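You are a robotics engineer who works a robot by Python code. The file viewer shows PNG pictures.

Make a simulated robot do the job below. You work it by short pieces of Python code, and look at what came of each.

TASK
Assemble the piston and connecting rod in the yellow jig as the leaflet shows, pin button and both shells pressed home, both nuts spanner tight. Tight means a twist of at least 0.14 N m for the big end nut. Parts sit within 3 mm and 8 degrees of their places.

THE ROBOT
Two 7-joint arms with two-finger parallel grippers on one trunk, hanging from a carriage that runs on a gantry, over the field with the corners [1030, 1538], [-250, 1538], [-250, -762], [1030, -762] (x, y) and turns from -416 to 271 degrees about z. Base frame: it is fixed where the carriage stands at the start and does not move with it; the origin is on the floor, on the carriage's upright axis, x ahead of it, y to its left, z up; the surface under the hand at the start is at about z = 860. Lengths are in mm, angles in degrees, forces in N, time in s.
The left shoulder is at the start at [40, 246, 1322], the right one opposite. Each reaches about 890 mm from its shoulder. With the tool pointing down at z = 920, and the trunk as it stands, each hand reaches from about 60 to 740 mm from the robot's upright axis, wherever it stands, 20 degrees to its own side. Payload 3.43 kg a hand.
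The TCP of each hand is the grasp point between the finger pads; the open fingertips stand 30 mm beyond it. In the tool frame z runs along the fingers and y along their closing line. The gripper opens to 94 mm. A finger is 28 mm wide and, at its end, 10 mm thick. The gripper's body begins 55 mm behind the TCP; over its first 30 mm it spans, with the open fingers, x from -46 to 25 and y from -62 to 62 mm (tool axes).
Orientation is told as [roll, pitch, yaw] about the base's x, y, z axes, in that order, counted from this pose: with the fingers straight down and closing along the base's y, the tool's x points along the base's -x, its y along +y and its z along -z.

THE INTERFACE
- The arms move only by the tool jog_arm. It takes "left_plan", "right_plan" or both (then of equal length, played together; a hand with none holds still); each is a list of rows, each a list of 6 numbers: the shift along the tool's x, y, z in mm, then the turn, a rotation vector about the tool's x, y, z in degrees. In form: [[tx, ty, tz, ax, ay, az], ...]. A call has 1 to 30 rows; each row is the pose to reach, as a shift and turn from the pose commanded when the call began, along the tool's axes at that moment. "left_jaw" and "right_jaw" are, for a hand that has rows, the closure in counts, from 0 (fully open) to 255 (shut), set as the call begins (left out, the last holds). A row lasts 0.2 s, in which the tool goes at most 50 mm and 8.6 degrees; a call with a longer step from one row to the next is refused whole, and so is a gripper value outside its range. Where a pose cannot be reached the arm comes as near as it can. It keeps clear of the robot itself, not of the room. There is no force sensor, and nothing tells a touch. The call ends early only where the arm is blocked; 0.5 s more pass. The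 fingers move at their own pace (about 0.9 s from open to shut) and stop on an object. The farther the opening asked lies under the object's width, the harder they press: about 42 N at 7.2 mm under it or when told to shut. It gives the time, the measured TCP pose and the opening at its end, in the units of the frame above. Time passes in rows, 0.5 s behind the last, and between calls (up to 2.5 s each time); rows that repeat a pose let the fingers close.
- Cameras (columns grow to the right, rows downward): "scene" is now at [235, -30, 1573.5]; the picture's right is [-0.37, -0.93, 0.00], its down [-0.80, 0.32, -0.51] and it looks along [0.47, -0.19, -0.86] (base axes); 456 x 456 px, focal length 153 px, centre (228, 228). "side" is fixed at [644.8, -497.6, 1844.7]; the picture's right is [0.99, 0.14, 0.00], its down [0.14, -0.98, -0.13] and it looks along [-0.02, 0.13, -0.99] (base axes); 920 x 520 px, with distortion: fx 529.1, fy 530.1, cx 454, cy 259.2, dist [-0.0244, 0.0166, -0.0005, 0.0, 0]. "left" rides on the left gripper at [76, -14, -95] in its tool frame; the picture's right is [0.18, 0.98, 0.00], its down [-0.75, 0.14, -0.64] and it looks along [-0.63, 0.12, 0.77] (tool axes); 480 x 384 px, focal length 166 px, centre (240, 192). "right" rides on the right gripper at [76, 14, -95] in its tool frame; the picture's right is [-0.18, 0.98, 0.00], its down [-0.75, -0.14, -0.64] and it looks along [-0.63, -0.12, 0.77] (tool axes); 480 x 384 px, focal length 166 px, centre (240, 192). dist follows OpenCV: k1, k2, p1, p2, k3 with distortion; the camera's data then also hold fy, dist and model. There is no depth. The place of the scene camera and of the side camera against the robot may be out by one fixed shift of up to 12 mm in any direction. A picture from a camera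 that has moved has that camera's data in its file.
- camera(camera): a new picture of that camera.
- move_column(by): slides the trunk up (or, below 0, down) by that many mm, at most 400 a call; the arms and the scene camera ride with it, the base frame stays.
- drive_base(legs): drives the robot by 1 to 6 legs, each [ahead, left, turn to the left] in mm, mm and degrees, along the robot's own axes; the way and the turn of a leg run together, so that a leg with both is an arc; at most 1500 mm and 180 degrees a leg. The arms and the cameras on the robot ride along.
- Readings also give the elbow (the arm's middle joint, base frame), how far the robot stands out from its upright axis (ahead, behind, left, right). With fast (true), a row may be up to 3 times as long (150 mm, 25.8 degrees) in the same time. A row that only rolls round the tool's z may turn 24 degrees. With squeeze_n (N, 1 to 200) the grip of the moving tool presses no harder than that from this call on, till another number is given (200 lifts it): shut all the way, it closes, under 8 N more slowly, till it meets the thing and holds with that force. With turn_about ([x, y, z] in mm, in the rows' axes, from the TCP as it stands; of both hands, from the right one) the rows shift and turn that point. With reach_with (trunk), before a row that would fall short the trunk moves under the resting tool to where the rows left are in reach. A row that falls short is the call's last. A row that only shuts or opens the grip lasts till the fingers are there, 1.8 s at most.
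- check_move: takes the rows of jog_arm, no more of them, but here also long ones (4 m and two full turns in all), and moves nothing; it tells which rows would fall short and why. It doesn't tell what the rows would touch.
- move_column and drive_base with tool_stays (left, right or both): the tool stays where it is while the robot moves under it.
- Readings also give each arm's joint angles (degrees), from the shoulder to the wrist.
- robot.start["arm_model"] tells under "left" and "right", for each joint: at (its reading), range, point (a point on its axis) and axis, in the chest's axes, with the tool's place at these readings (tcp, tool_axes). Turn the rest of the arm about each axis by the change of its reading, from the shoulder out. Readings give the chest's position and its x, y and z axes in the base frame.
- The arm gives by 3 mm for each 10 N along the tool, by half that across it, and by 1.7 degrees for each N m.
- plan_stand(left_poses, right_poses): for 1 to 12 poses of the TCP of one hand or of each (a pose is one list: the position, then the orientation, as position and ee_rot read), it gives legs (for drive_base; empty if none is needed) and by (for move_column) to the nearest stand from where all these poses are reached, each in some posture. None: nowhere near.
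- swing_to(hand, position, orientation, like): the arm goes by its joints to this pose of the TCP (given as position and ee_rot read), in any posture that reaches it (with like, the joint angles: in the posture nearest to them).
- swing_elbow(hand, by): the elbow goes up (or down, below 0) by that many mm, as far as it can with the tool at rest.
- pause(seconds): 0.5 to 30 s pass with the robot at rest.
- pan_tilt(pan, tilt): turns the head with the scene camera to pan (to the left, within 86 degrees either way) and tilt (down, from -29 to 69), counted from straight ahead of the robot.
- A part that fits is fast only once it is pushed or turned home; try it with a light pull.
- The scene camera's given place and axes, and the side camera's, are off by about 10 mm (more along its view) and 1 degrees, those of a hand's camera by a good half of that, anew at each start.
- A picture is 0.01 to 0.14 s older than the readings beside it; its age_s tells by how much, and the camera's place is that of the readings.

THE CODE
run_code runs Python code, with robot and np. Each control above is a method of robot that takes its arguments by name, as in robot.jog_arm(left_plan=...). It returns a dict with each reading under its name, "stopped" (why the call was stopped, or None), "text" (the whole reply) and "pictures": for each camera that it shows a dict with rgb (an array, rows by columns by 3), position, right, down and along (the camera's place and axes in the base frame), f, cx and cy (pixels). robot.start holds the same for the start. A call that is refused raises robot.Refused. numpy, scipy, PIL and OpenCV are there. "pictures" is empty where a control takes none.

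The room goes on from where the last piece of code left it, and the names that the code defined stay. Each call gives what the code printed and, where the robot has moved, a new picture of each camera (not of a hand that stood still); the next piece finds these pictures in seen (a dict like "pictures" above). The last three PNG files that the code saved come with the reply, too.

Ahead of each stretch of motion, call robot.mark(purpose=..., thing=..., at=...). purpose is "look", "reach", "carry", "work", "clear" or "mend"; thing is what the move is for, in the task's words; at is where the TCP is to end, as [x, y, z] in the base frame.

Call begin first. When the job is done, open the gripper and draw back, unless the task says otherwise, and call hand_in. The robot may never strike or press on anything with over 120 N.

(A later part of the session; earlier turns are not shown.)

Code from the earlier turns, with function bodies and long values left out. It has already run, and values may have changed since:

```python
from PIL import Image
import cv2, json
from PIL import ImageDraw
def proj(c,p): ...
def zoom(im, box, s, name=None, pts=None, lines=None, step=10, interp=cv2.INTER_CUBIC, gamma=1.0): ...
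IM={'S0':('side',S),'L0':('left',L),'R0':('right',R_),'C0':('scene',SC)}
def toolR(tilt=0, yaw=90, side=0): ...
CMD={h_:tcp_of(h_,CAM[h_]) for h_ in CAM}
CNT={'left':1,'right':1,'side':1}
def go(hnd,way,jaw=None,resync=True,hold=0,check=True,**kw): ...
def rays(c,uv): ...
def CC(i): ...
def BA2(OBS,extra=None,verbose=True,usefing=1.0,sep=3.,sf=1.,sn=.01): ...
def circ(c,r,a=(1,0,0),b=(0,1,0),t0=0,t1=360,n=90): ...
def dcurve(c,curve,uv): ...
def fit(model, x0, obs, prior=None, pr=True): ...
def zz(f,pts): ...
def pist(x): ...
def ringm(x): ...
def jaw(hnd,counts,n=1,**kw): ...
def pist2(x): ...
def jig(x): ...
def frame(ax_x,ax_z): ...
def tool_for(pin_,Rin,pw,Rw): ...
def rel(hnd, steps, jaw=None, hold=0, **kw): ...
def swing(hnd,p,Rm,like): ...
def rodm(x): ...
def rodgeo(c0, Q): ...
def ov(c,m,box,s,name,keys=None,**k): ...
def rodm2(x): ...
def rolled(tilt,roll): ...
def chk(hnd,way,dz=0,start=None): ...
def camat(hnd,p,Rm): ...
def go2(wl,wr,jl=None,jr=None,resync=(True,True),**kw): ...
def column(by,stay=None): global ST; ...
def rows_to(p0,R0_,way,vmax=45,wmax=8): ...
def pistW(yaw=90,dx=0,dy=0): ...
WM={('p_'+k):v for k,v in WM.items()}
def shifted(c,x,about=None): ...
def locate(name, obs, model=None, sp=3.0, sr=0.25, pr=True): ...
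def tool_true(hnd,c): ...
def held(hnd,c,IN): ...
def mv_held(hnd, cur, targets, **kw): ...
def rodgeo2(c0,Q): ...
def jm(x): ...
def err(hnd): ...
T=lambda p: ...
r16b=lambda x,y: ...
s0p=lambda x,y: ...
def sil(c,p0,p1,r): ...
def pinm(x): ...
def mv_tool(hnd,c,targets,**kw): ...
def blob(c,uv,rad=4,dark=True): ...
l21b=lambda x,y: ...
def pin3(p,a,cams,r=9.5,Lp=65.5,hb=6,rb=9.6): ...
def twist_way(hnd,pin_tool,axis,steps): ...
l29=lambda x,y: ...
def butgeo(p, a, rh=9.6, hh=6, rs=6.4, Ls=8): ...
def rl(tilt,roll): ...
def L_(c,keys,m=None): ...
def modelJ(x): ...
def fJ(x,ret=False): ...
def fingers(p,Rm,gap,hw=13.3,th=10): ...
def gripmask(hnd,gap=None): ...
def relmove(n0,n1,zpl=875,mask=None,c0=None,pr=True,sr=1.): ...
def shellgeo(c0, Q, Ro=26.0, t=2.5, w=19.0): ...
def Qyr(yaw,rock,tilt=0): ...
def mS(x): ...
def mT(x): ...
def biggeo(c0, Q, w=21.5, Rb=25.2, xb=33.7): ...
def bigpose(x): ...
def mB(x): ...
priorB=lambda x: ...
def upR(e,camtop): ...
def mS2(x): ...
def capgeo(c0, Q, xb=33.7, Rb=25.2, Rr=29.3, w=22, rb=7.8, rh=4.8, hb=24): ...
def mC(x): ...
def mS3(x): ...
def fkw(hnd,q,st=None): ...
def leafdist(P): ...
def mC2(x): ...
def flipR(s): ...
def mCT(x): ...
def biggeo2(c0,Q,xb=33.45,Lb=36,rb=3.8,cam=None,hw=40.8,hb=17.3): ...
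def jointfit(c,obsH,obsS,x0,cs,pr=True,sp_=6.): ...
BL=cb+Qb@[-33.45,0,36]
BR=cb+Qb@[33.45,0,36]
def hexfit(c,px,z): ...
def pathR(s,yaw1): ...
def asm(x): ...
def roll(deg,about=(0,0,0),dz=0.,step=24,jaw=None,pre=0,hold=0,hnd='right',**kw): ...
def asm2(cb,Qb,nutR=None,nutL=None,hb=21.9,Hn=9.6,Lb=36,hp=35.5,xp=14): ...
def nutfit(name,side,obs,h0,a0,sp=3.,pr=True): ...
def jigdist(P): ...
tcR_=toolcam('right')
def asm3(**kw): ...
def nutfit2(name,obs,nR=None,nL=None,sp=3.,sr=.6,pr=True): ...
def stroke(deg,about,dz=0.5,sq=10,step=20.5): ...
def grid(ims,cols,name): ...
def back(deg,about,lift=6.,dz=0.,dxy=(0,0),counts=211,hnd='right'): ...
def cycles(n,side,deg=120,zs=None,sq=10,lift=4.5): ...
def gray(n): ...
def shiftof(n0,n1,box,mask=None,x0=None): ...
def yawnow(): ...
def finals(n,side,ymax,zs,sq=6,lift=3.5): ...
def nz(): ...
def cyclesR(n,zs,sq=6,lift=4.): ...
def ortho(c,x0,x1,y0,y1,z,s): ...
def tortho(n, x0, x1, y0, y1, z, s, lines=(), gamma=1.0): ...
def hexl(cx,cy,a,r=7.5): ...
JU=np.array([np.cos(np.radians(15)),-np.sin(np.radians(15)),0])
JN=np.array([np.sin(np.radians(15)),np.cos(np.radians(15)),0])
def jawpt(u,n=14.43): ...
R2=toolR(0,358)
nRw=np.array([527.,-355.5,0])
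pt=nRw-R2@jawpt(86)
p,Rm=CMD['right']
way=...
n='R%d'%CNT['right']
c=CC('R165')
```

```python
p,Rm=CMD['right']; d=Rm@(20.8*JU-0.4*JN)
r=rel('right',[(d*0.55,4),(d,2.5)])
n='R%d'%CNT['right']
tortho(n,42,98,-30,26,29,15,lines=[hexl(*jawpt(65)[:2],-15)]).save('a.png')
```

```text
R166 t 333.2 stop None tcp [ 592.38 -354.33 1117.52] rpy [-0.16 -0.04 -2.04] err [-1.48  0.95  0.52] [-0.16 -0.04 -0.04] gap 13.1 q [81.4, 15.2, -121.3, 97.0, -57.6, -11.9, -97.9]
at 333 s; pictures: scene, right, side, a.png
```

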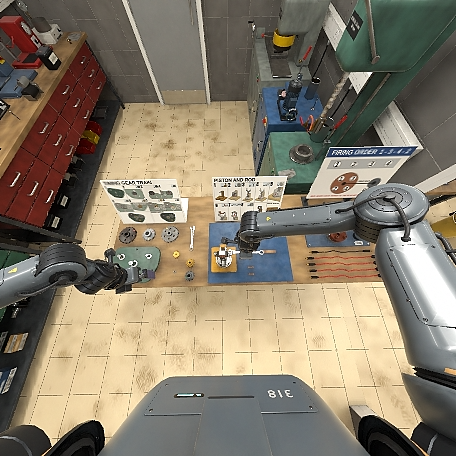

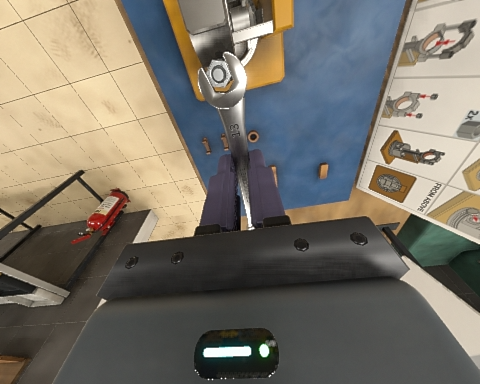

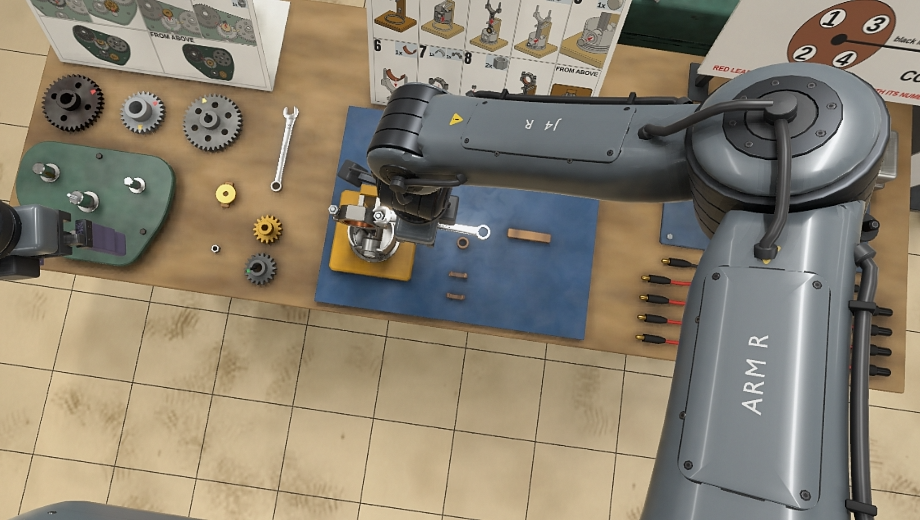

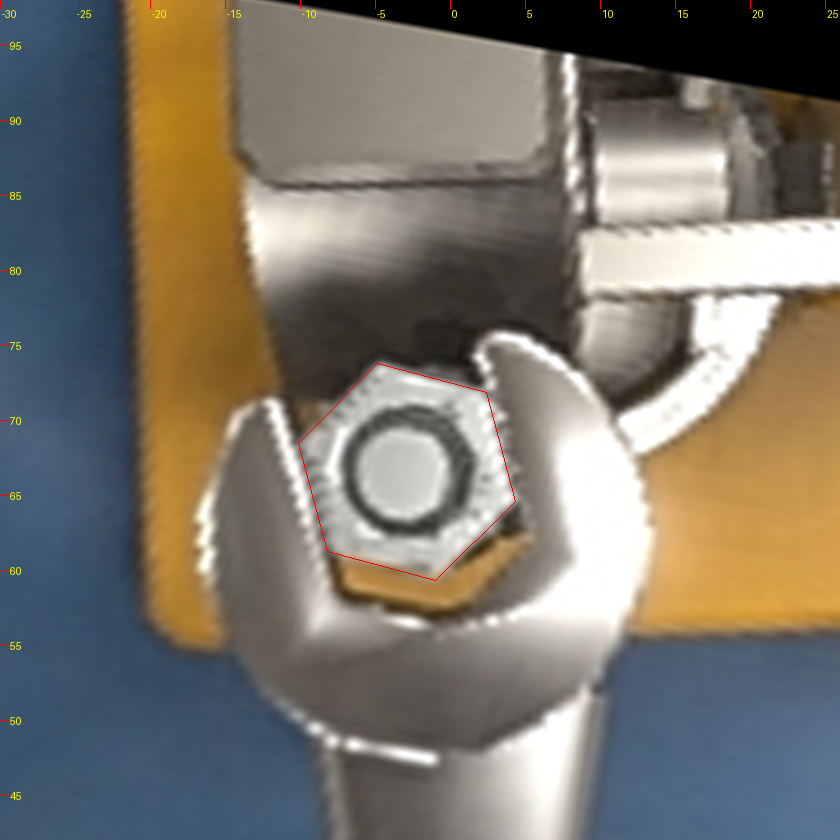

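```python
robot.mark(purpose='work',thing='big end nut',at=[588.,-385.,1117.])
JA=(66.6,-2.9,0); SP={'R':0,'L':0}
def sturn(deg,side,step=3.):
    r=roll(deg,about=JA,step=step); SP[side]+=deg; n='R%d'%CNT['right']; p,Rm=CMD['right']; e=Rm.T@err('right')
    print('turned',SP[side],'yaw',yawnow().round(1),'err in tool',e.round(2),'jaw shift px',shiftof('R166',n,(196,62,212,100)).round(2),shiftof('R166',n,(226,118,242,142)).round(2))
    return n
def sview(n):
    a=tortho(n,42,98,-30,26,29,13,lines=[hexl(*jawpt(65)[:2],-15)]); b=zoom(robot.camera(camera='side')['pictures']['side'],(318,168,430,280),6.5); grid([a,b],2,'a.png')
n=sturn(15,'R'); sview(n)
```

```text
R167 t 334.6 stop None tcp [ 591.96 -374.27 1117.88] rpy [ -0.28   0.15 -16.83] err [ 0.22 -1.71  0.88] [-0.22  0.23  0.17] gap 13.1 q [78.9, 16.9, -118.8, 99.6, -59.6, -15.4, -82.4]
turned 15 yaw 343.0 err in tool [-0.71 -1.57 -0.88] jaw shift px [0.21 0.1 ] [ -0.5  -12.43]
at 335 s; pictures: scene, right, side, a.png
```

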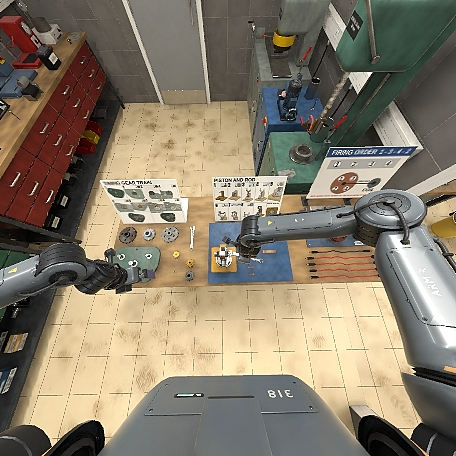

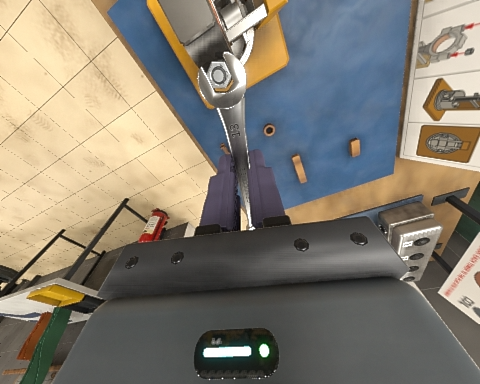

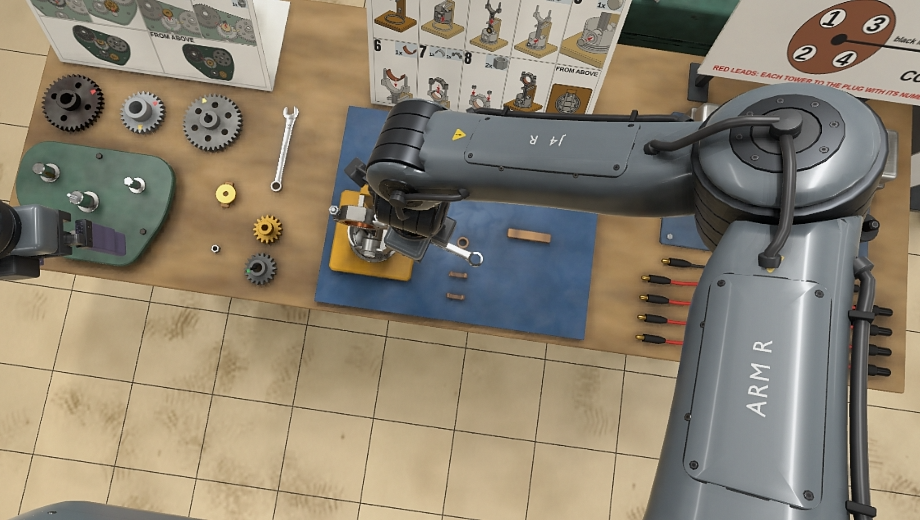

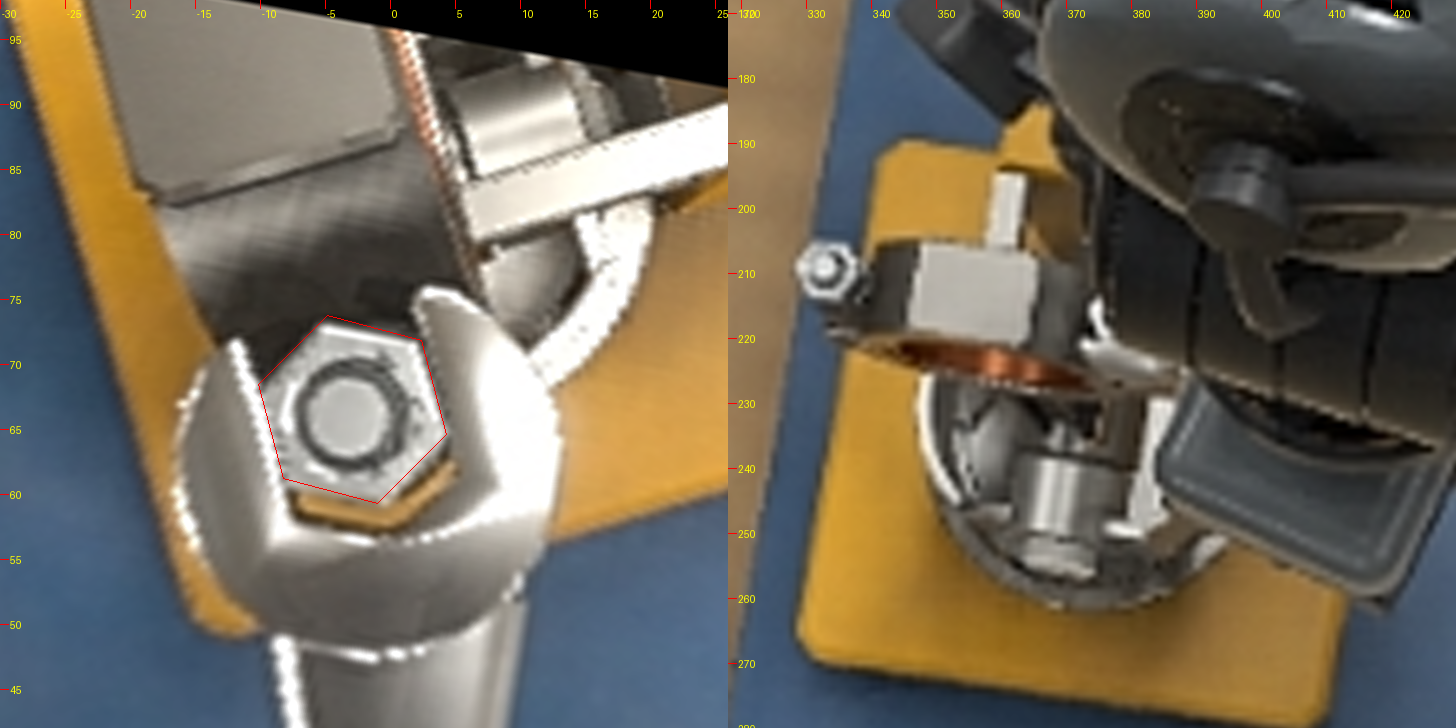

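```python
n=sturn(18,'R'); sview(n)
```

```text
R168 t 336.2 stop None tcp [ 581.84 -391.89 1117.38] rpy [ -0.21   0.06 -34.49] err [-1.58 -0.21  0.38] [-0.14  0.17  0.51] gap 13.1 q [76.0, 17.0, -115.7, 101.6, -62.9, -18.7, -62.8]
turned 33 yaw 325.0 err in tool [ 1.18 -1.08 -0.38] jaw shift px [ 0.03 -0.19] [ 2.37 -5.45]
at 336 s; pictures: scene, right, side, a.png
```

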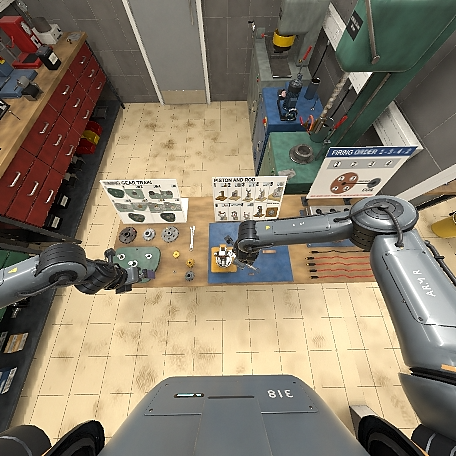

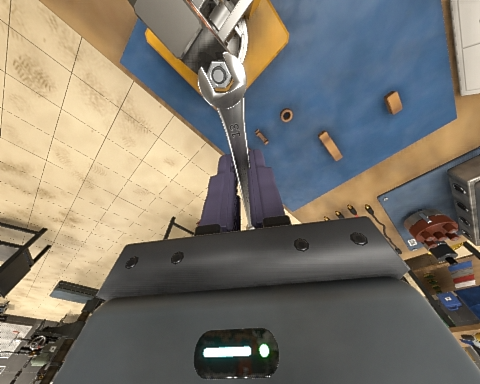

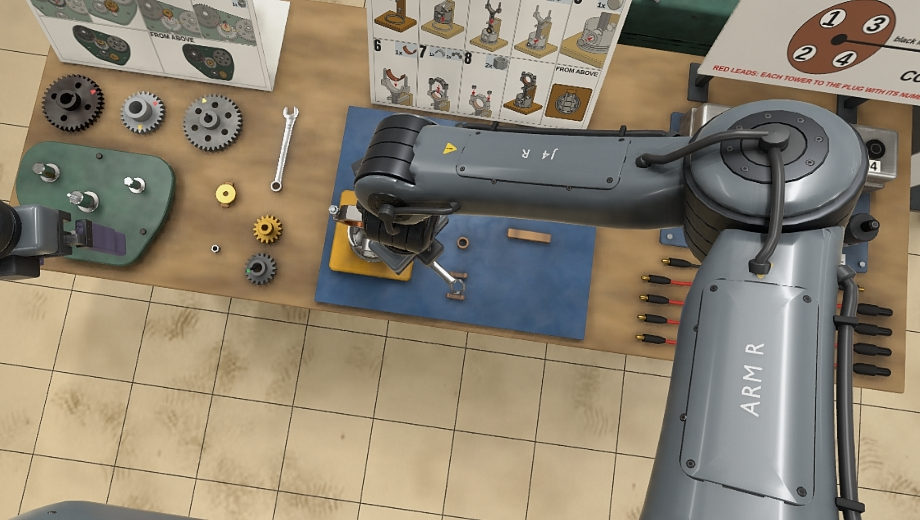

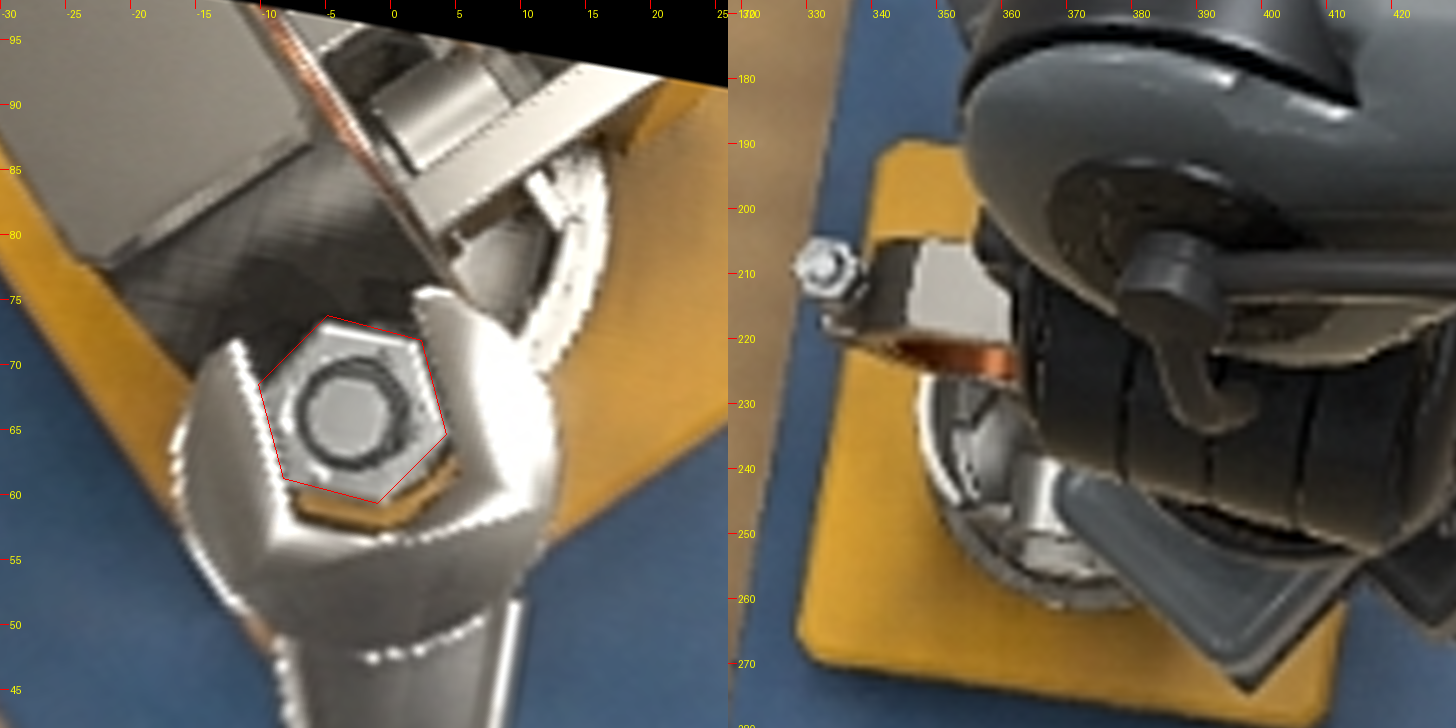

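```python
n=sturn(14,'R',step=2.4); sview(n)
```

```text
R169 t 337.9 stop None tcp [ 572.46 -404.84 1116.94] rpy [ -0.11  -0.   -48.91] err [-0.63 -0.62 -0.06] [-0.07  0.08  0.09] gap 13.1 q [73.6, 16.2, -113.2, 102.1, -65.7, -20.9, -47.0]
turned 47 yaw 311.0 err in tool [-0.06 -0.88  0.06] jaw shift px [0.49 0.69] [ 2.03 -8.49]
at 338 s; pictures: scene, right, side, a.png
```

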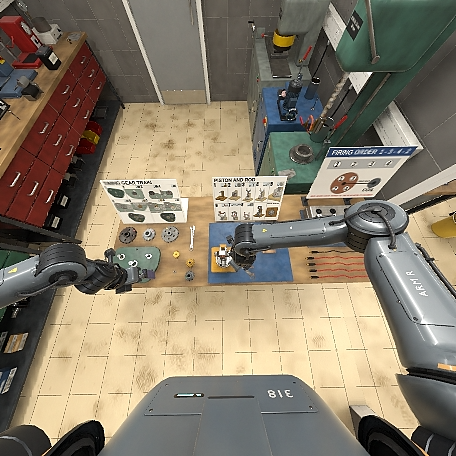

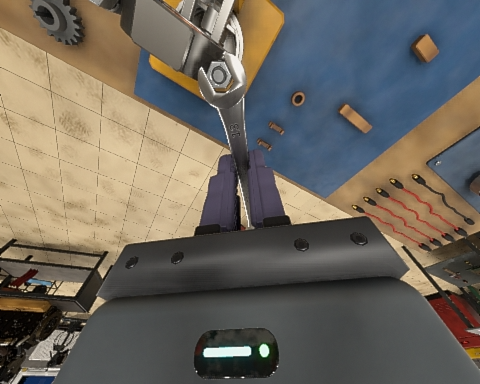

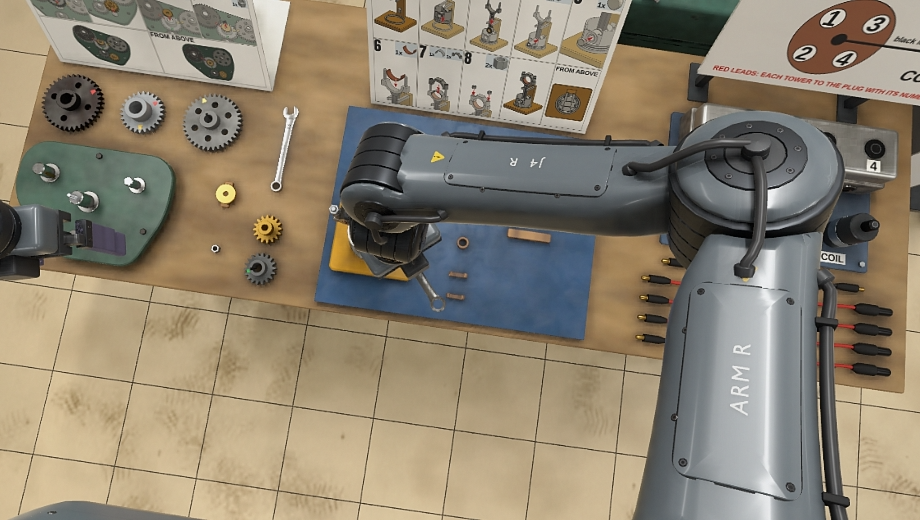

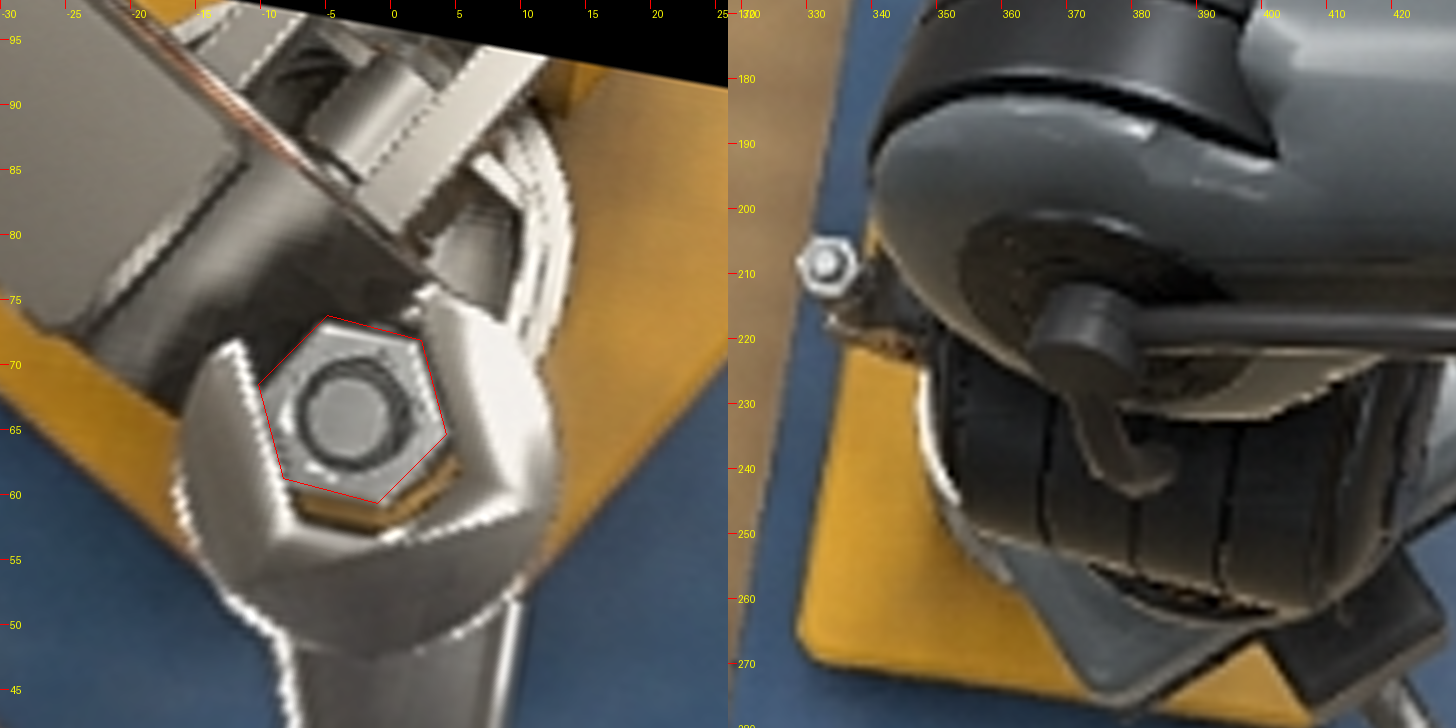

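```python
n=sturn(20,'R',step=2.9); sview(n)
```

```text
R170 t 339.6 stop None tcp [ 551.74 -415.83 1116.49] rpy [  0.04  -0.07 -68.7 ] err [-2.04  1.16 -0.51] [-0.06 -0.07  0.3 ] gap 13.1 q [70.4, 13.9, -109.8, 101.3, -69.4, -23.4, -25.4]
turned 67 yaw 291.0 err in tool [ 1.81 -1.49  0.51] jaw shift px [-0.03  0.52] [3.65 5.39]
at 340 s; pictures: scene, right, side, a.png
```

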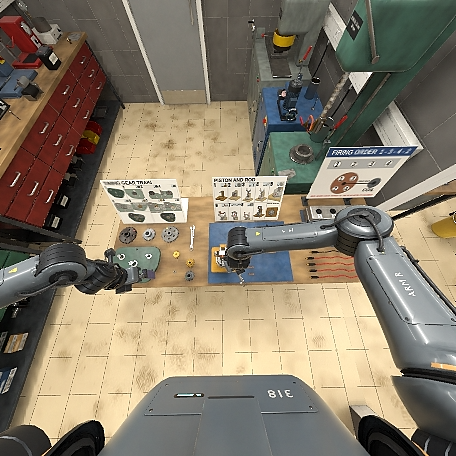

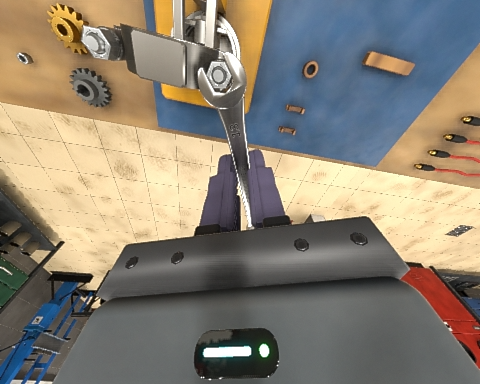

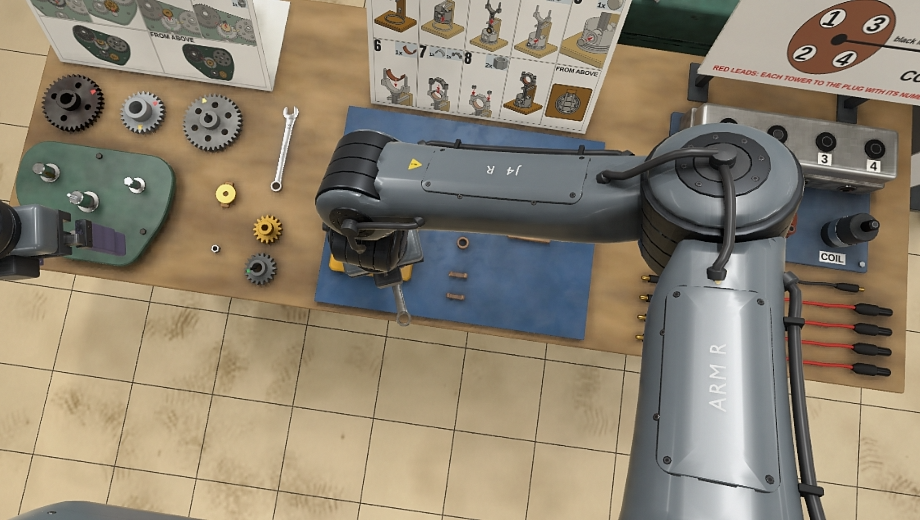

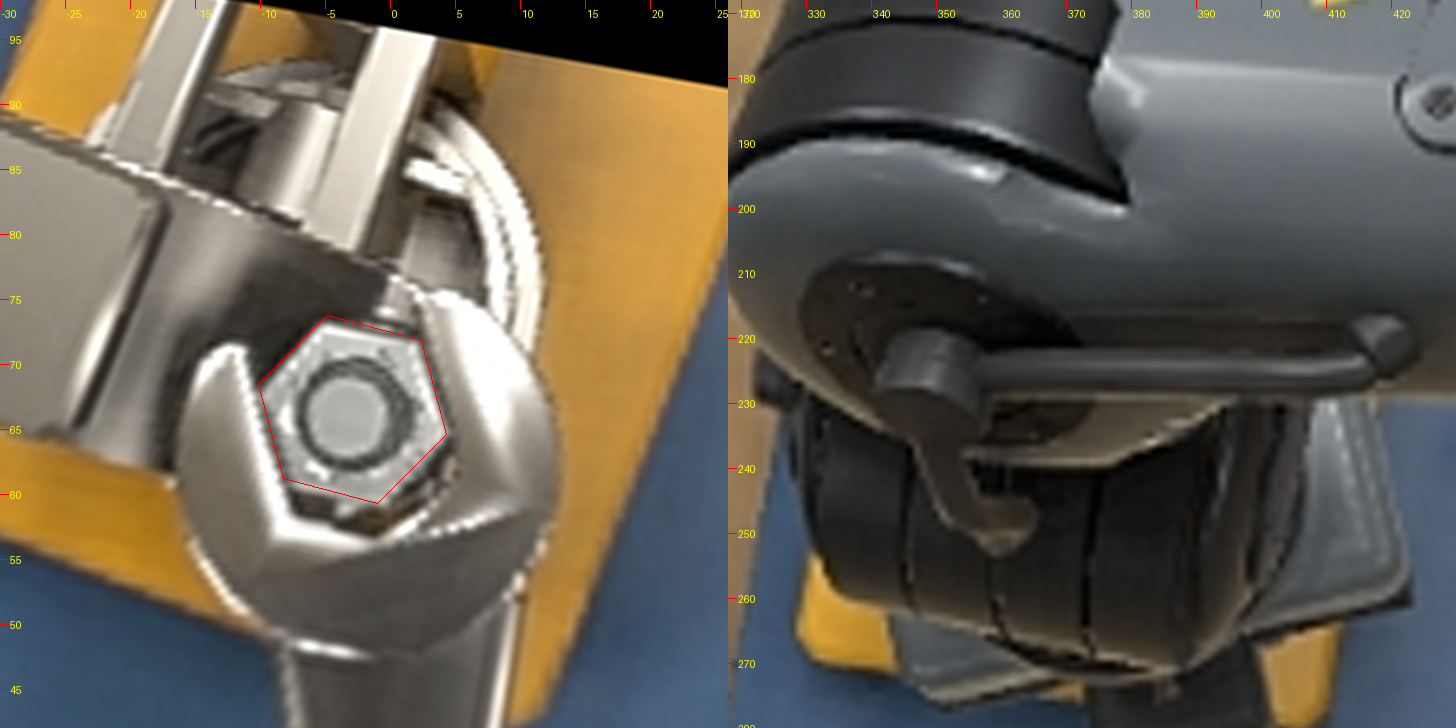

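```python
n=sturn(22,'R',step=3.2)
grid([tortho(m_,40,100,-85,20,29,8) for m_ in ('R170',n)],1,'a.png')
```

```text
R171 t 341.5 stop None tcp [ 528.51 -422.33 1117.57] rpy [ -0.05   0.1  -90.81] err [-0.43  0.17  0.57] [0.1  0.04 0.19] gap 13.1 q [67.6, 10.6, -106.9, 98.7, -72.2, -24.9, -2.1]
turned 89 yaw 269.0 err in tool [ 0.16 -0.43 -0.57] jaw shift px [0.18 2.48] [4.91 9.92]
at 342 s; pictures: scene, right, side, a.png
```

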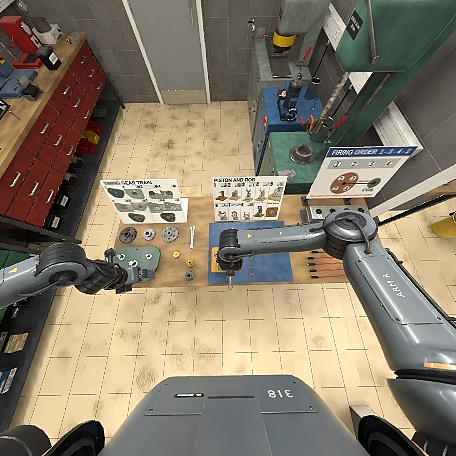

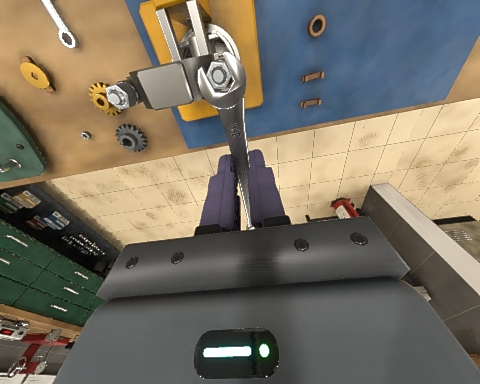

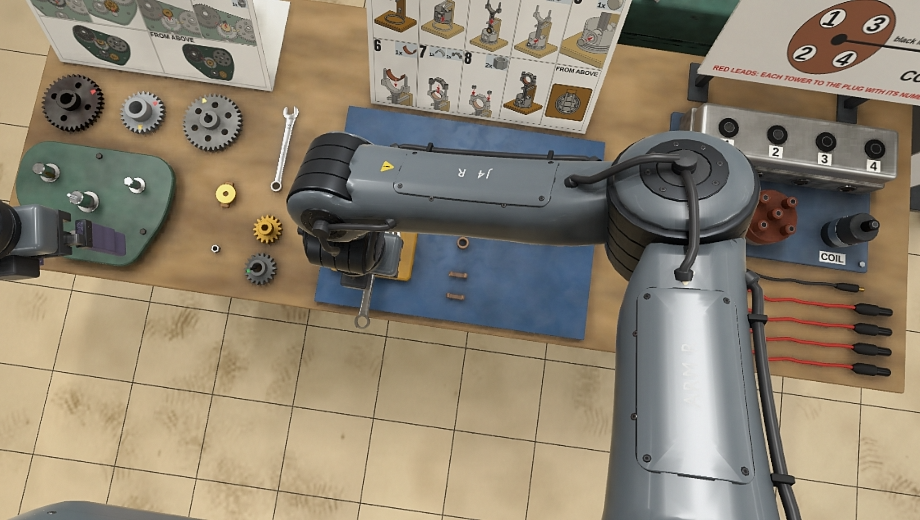

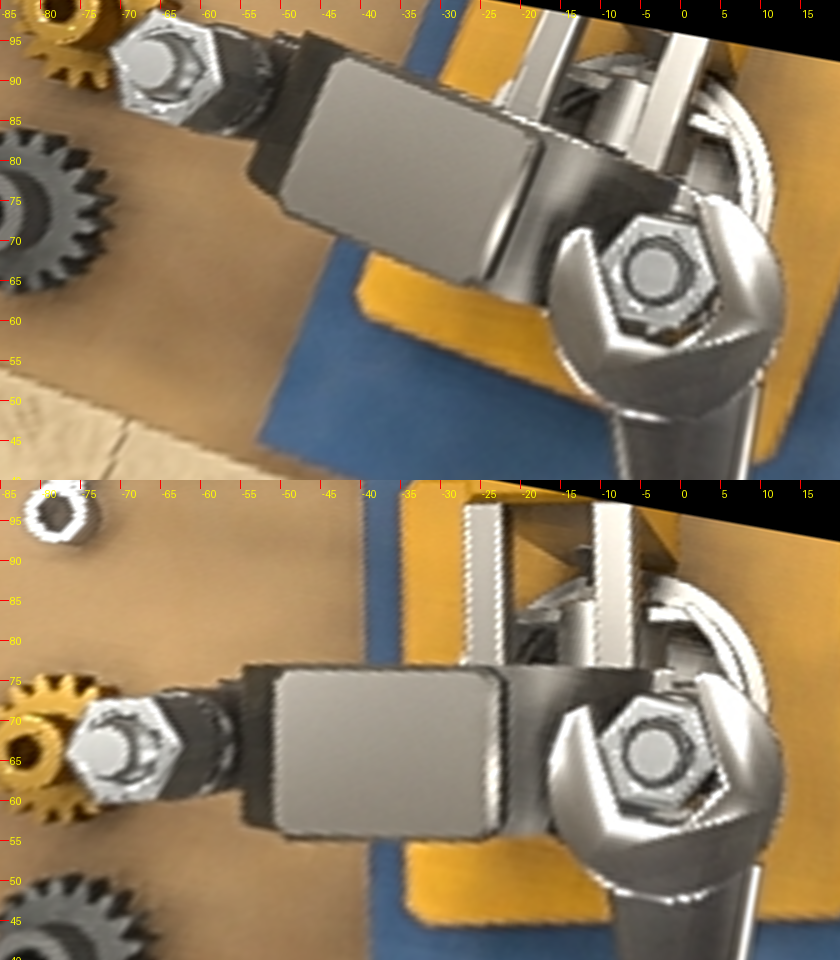

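```python
grid([tortho('R171',54,78,-80,-48,29,28,gamma=.7),tortho('R170',79,103,-75,-43,29,28,gamma=.7)],2,'a.png')
c=robot.camera(camera='left')['pictures']['left']; Image.fromarray(c['rgb']).resize((960,768),Image.BICUBIC).save('b.png')
print(proj(c,np.array([BL,BR])),c['position'])
cs=robot.camera(camera='scene')['pictures']['scene']; print(proj(cs,np.array([BL,BR])))
```

```text
[[470.75 151.16]
 [494.71 169.8 ]] [ 136.9 -400.8 1298.6]
[[215.72 252.5 ]
 [229.16 252.34]]
at 342 s; pictures: a.png, b.png
```

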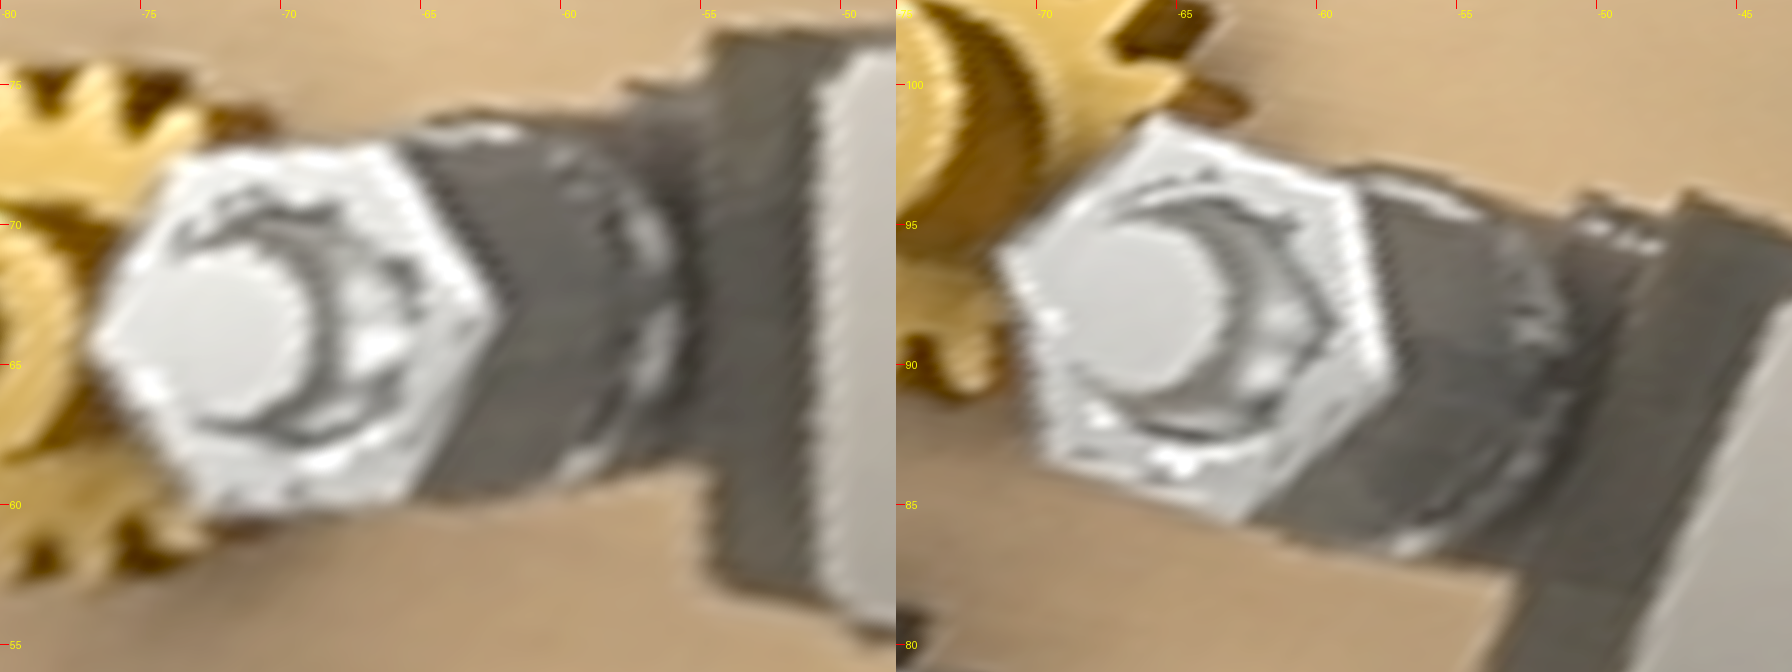

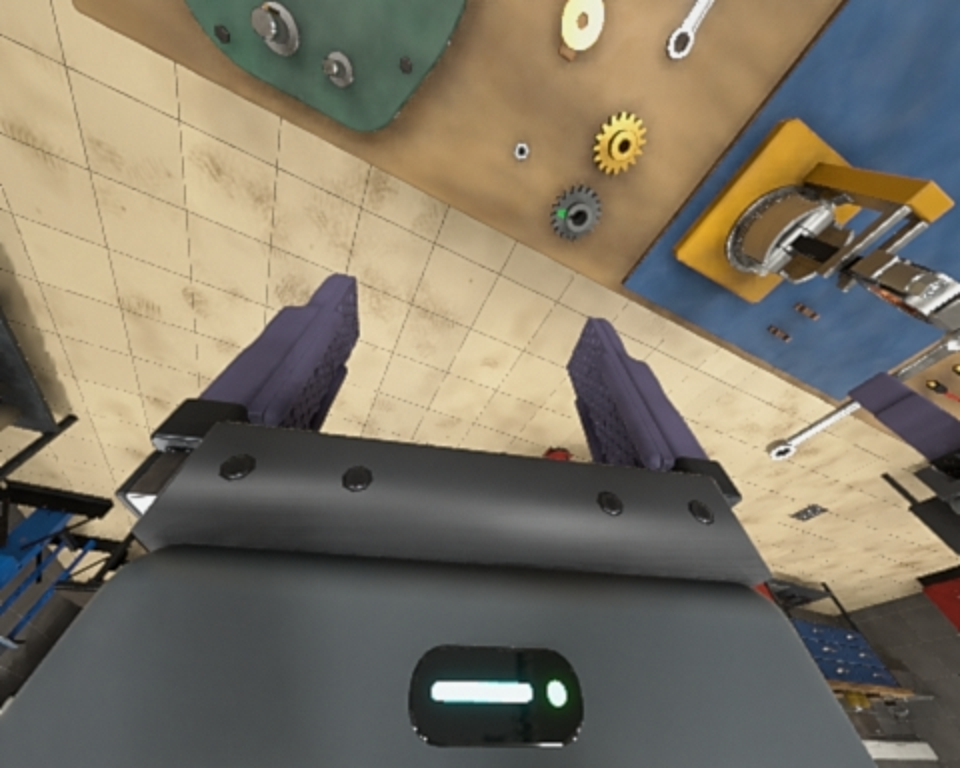

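```python
n=sturn(19,'R',step=3.2)
grid([tortho(m_,25,100,-85,20,29,8) for m_ in (n,)],1,'a.png')
```

```text
R172 t 343.3 stop None tcp [ 506.2  -419.27 1117.12] rpy [  -0.14    0.01 -109.72] err [-0.96  0.16  0.12] [0.06 0.13 0.28] gap 13.1 q [68.3, 6.7, -107.7, 95.3, -71.5, -23.3, 17.4]
turned 108 yaw 250.0 err in tool [-0.18 -0.95 -0.12] jaw shift px [-9.52 -0.56] [  2.54 -19.22]
at 343 s; pictures: scene, right, side, a.png
```

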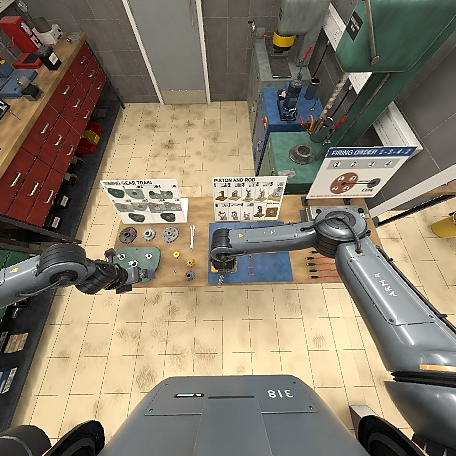

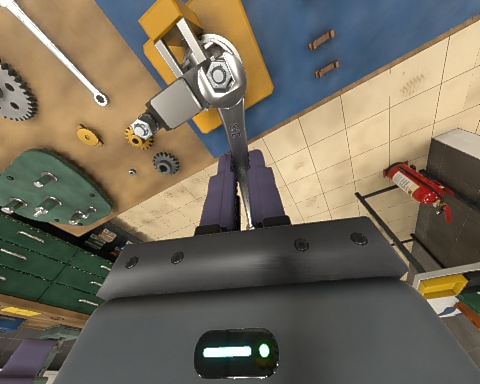

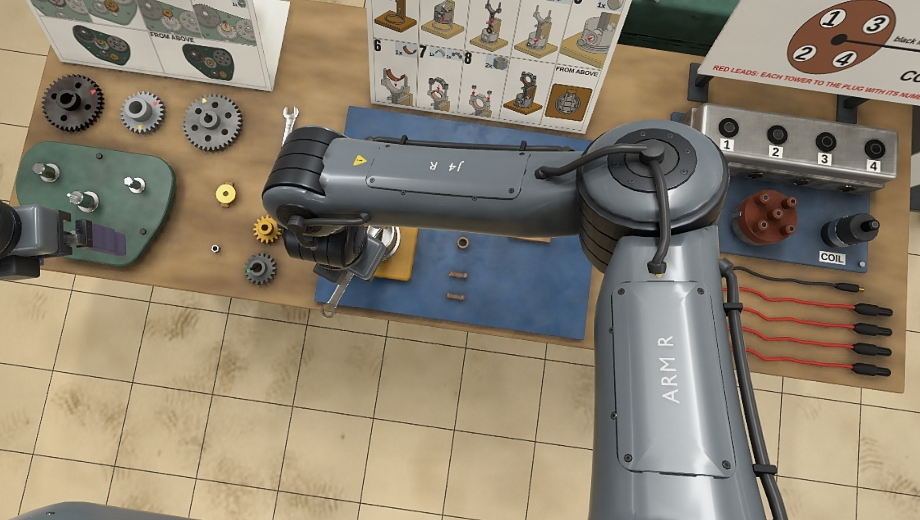

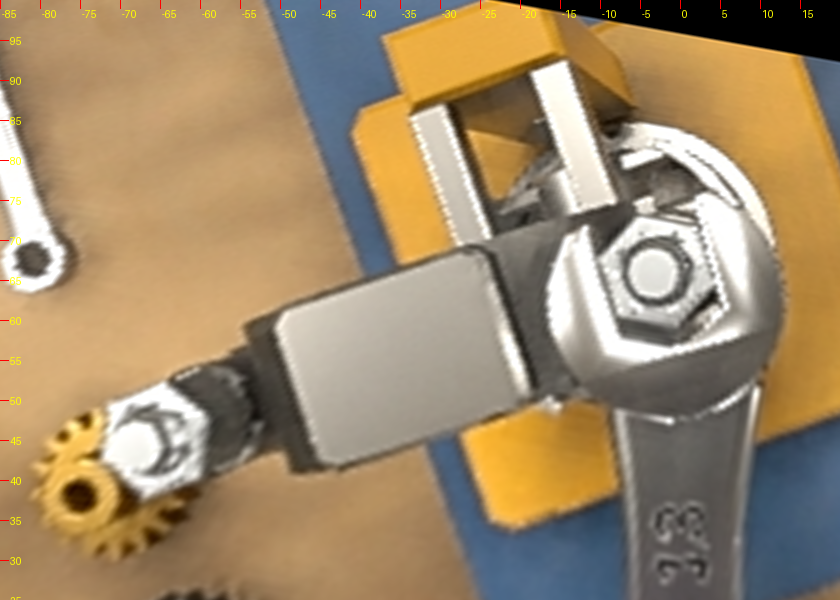

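```python
def reseat(deg,out=17.5,unload=2.,dz=0.):
    # rows about the nut's axis: ease off, draw out along the jaw, swing back anticlockwise
    p,Rm=CMD['right']; nut=p+Rm@np.array(JA); y0=yawnow(); way=[]
    R1=toolR(0,y0+unload); way.append((nut-R1@np.array(JA),R1))
    J2=np.array(JA)+out*JU
    way.append((nut-R1@J2,R1,9))
    k=int(np.ceil((deg-unload)/17.))
    for i in range(1,k+1):
        R_=toolR(0,y0+unload+(deg-unload)*i/k); way.append((nut-R_@J2+[0,0,dz*i/k],R_,45,25))
    r=go('right',way[:2]+[way[1]]+way[2:],resync=False,hold=1,fast=True)
    n='R%d'%CNT['right']; tortho(n,42,98,-30,26,29,15,lines=[hexl(*J2[:2],-15)]).save('a.png'); return n,J2
n,J2=reseat(124.5)
```

```text
R173 t 346.3 stop None tcp [ 606.69 -326.47 1117.46] rpy [ 0.01 -0.13 14.6 ] err [0.5  1.28 0.46] [ 0.05 -0.12  0.1 ] gap 13.1 q [84.3, 14.9, -124.9, 93.5, -54.1, -7.6, -117.1]
at 346 s; pictures: scene, right, side, a.png
```

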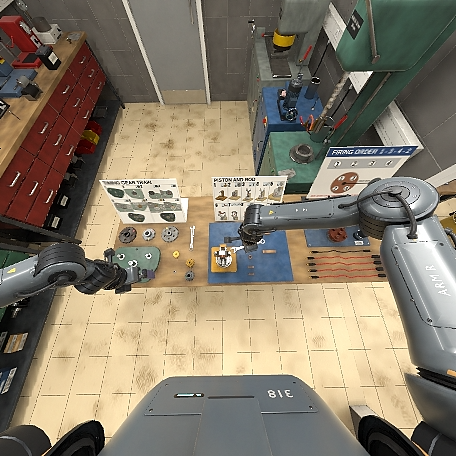

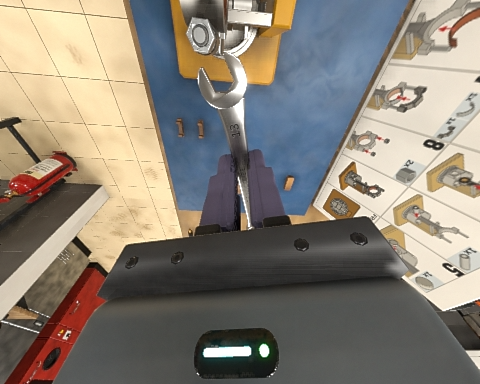

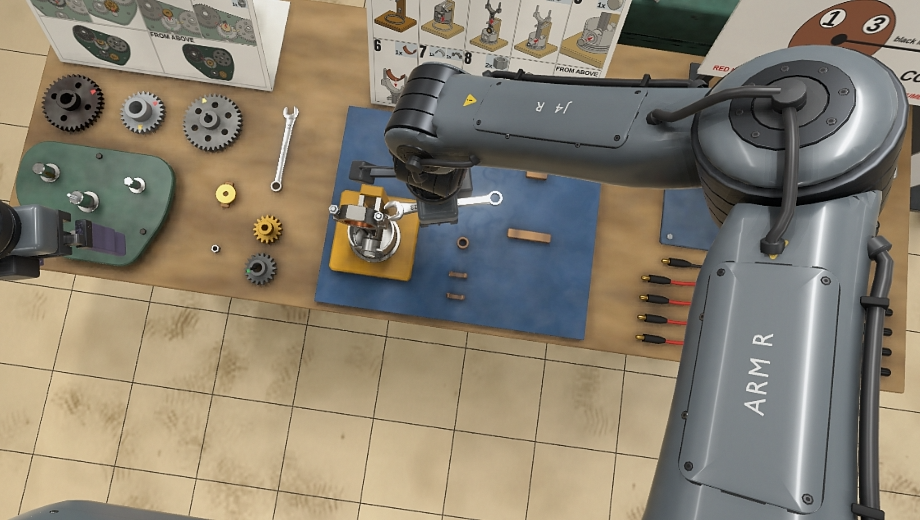

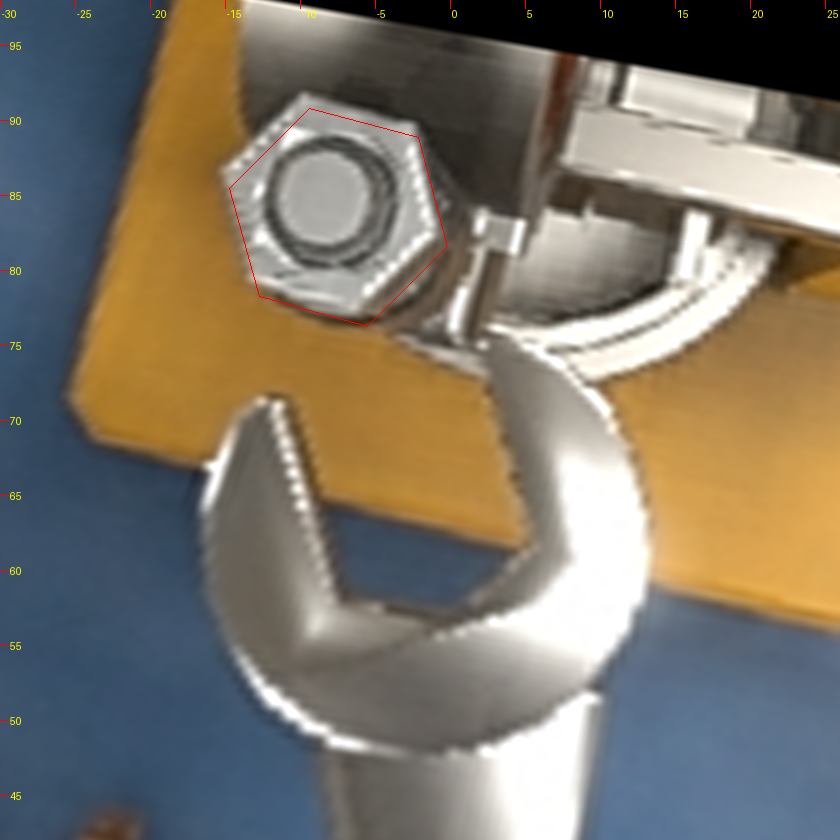

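```python
def insert(J2,off):
    p,Rm=CMD['right']; d=Rm@(J2-np.array(JA)+np.r_[off,0]); lat=Rm@((np.r_[off,0]@JN)*JN)
    r=rel('right',[(lat+(d-lat)*0.25,5),(d,3.5)]); return 'R%d'%CNT['right']
n1=insert(J2,(0.9,-0.4))
a=tortho(n1,42,98,-30,26,29,13,lines=[hexl(*JA[:2],-15)]); a.save('a.png')
```

```text
R174 t 347.5 stop None tcp [ 589.54 -338.59 1117.38] rpy [ 0.07 -0.16 14.37] err [-0.65 -1.6   0.38] [ 0.1  -0.14 -0.13] gap 13.1 q [83.7, 13.0, -124.1, 94.2, -55.0, -8.6, -114.5]
at 348 s; pictures: scene, right, side, a.png
```

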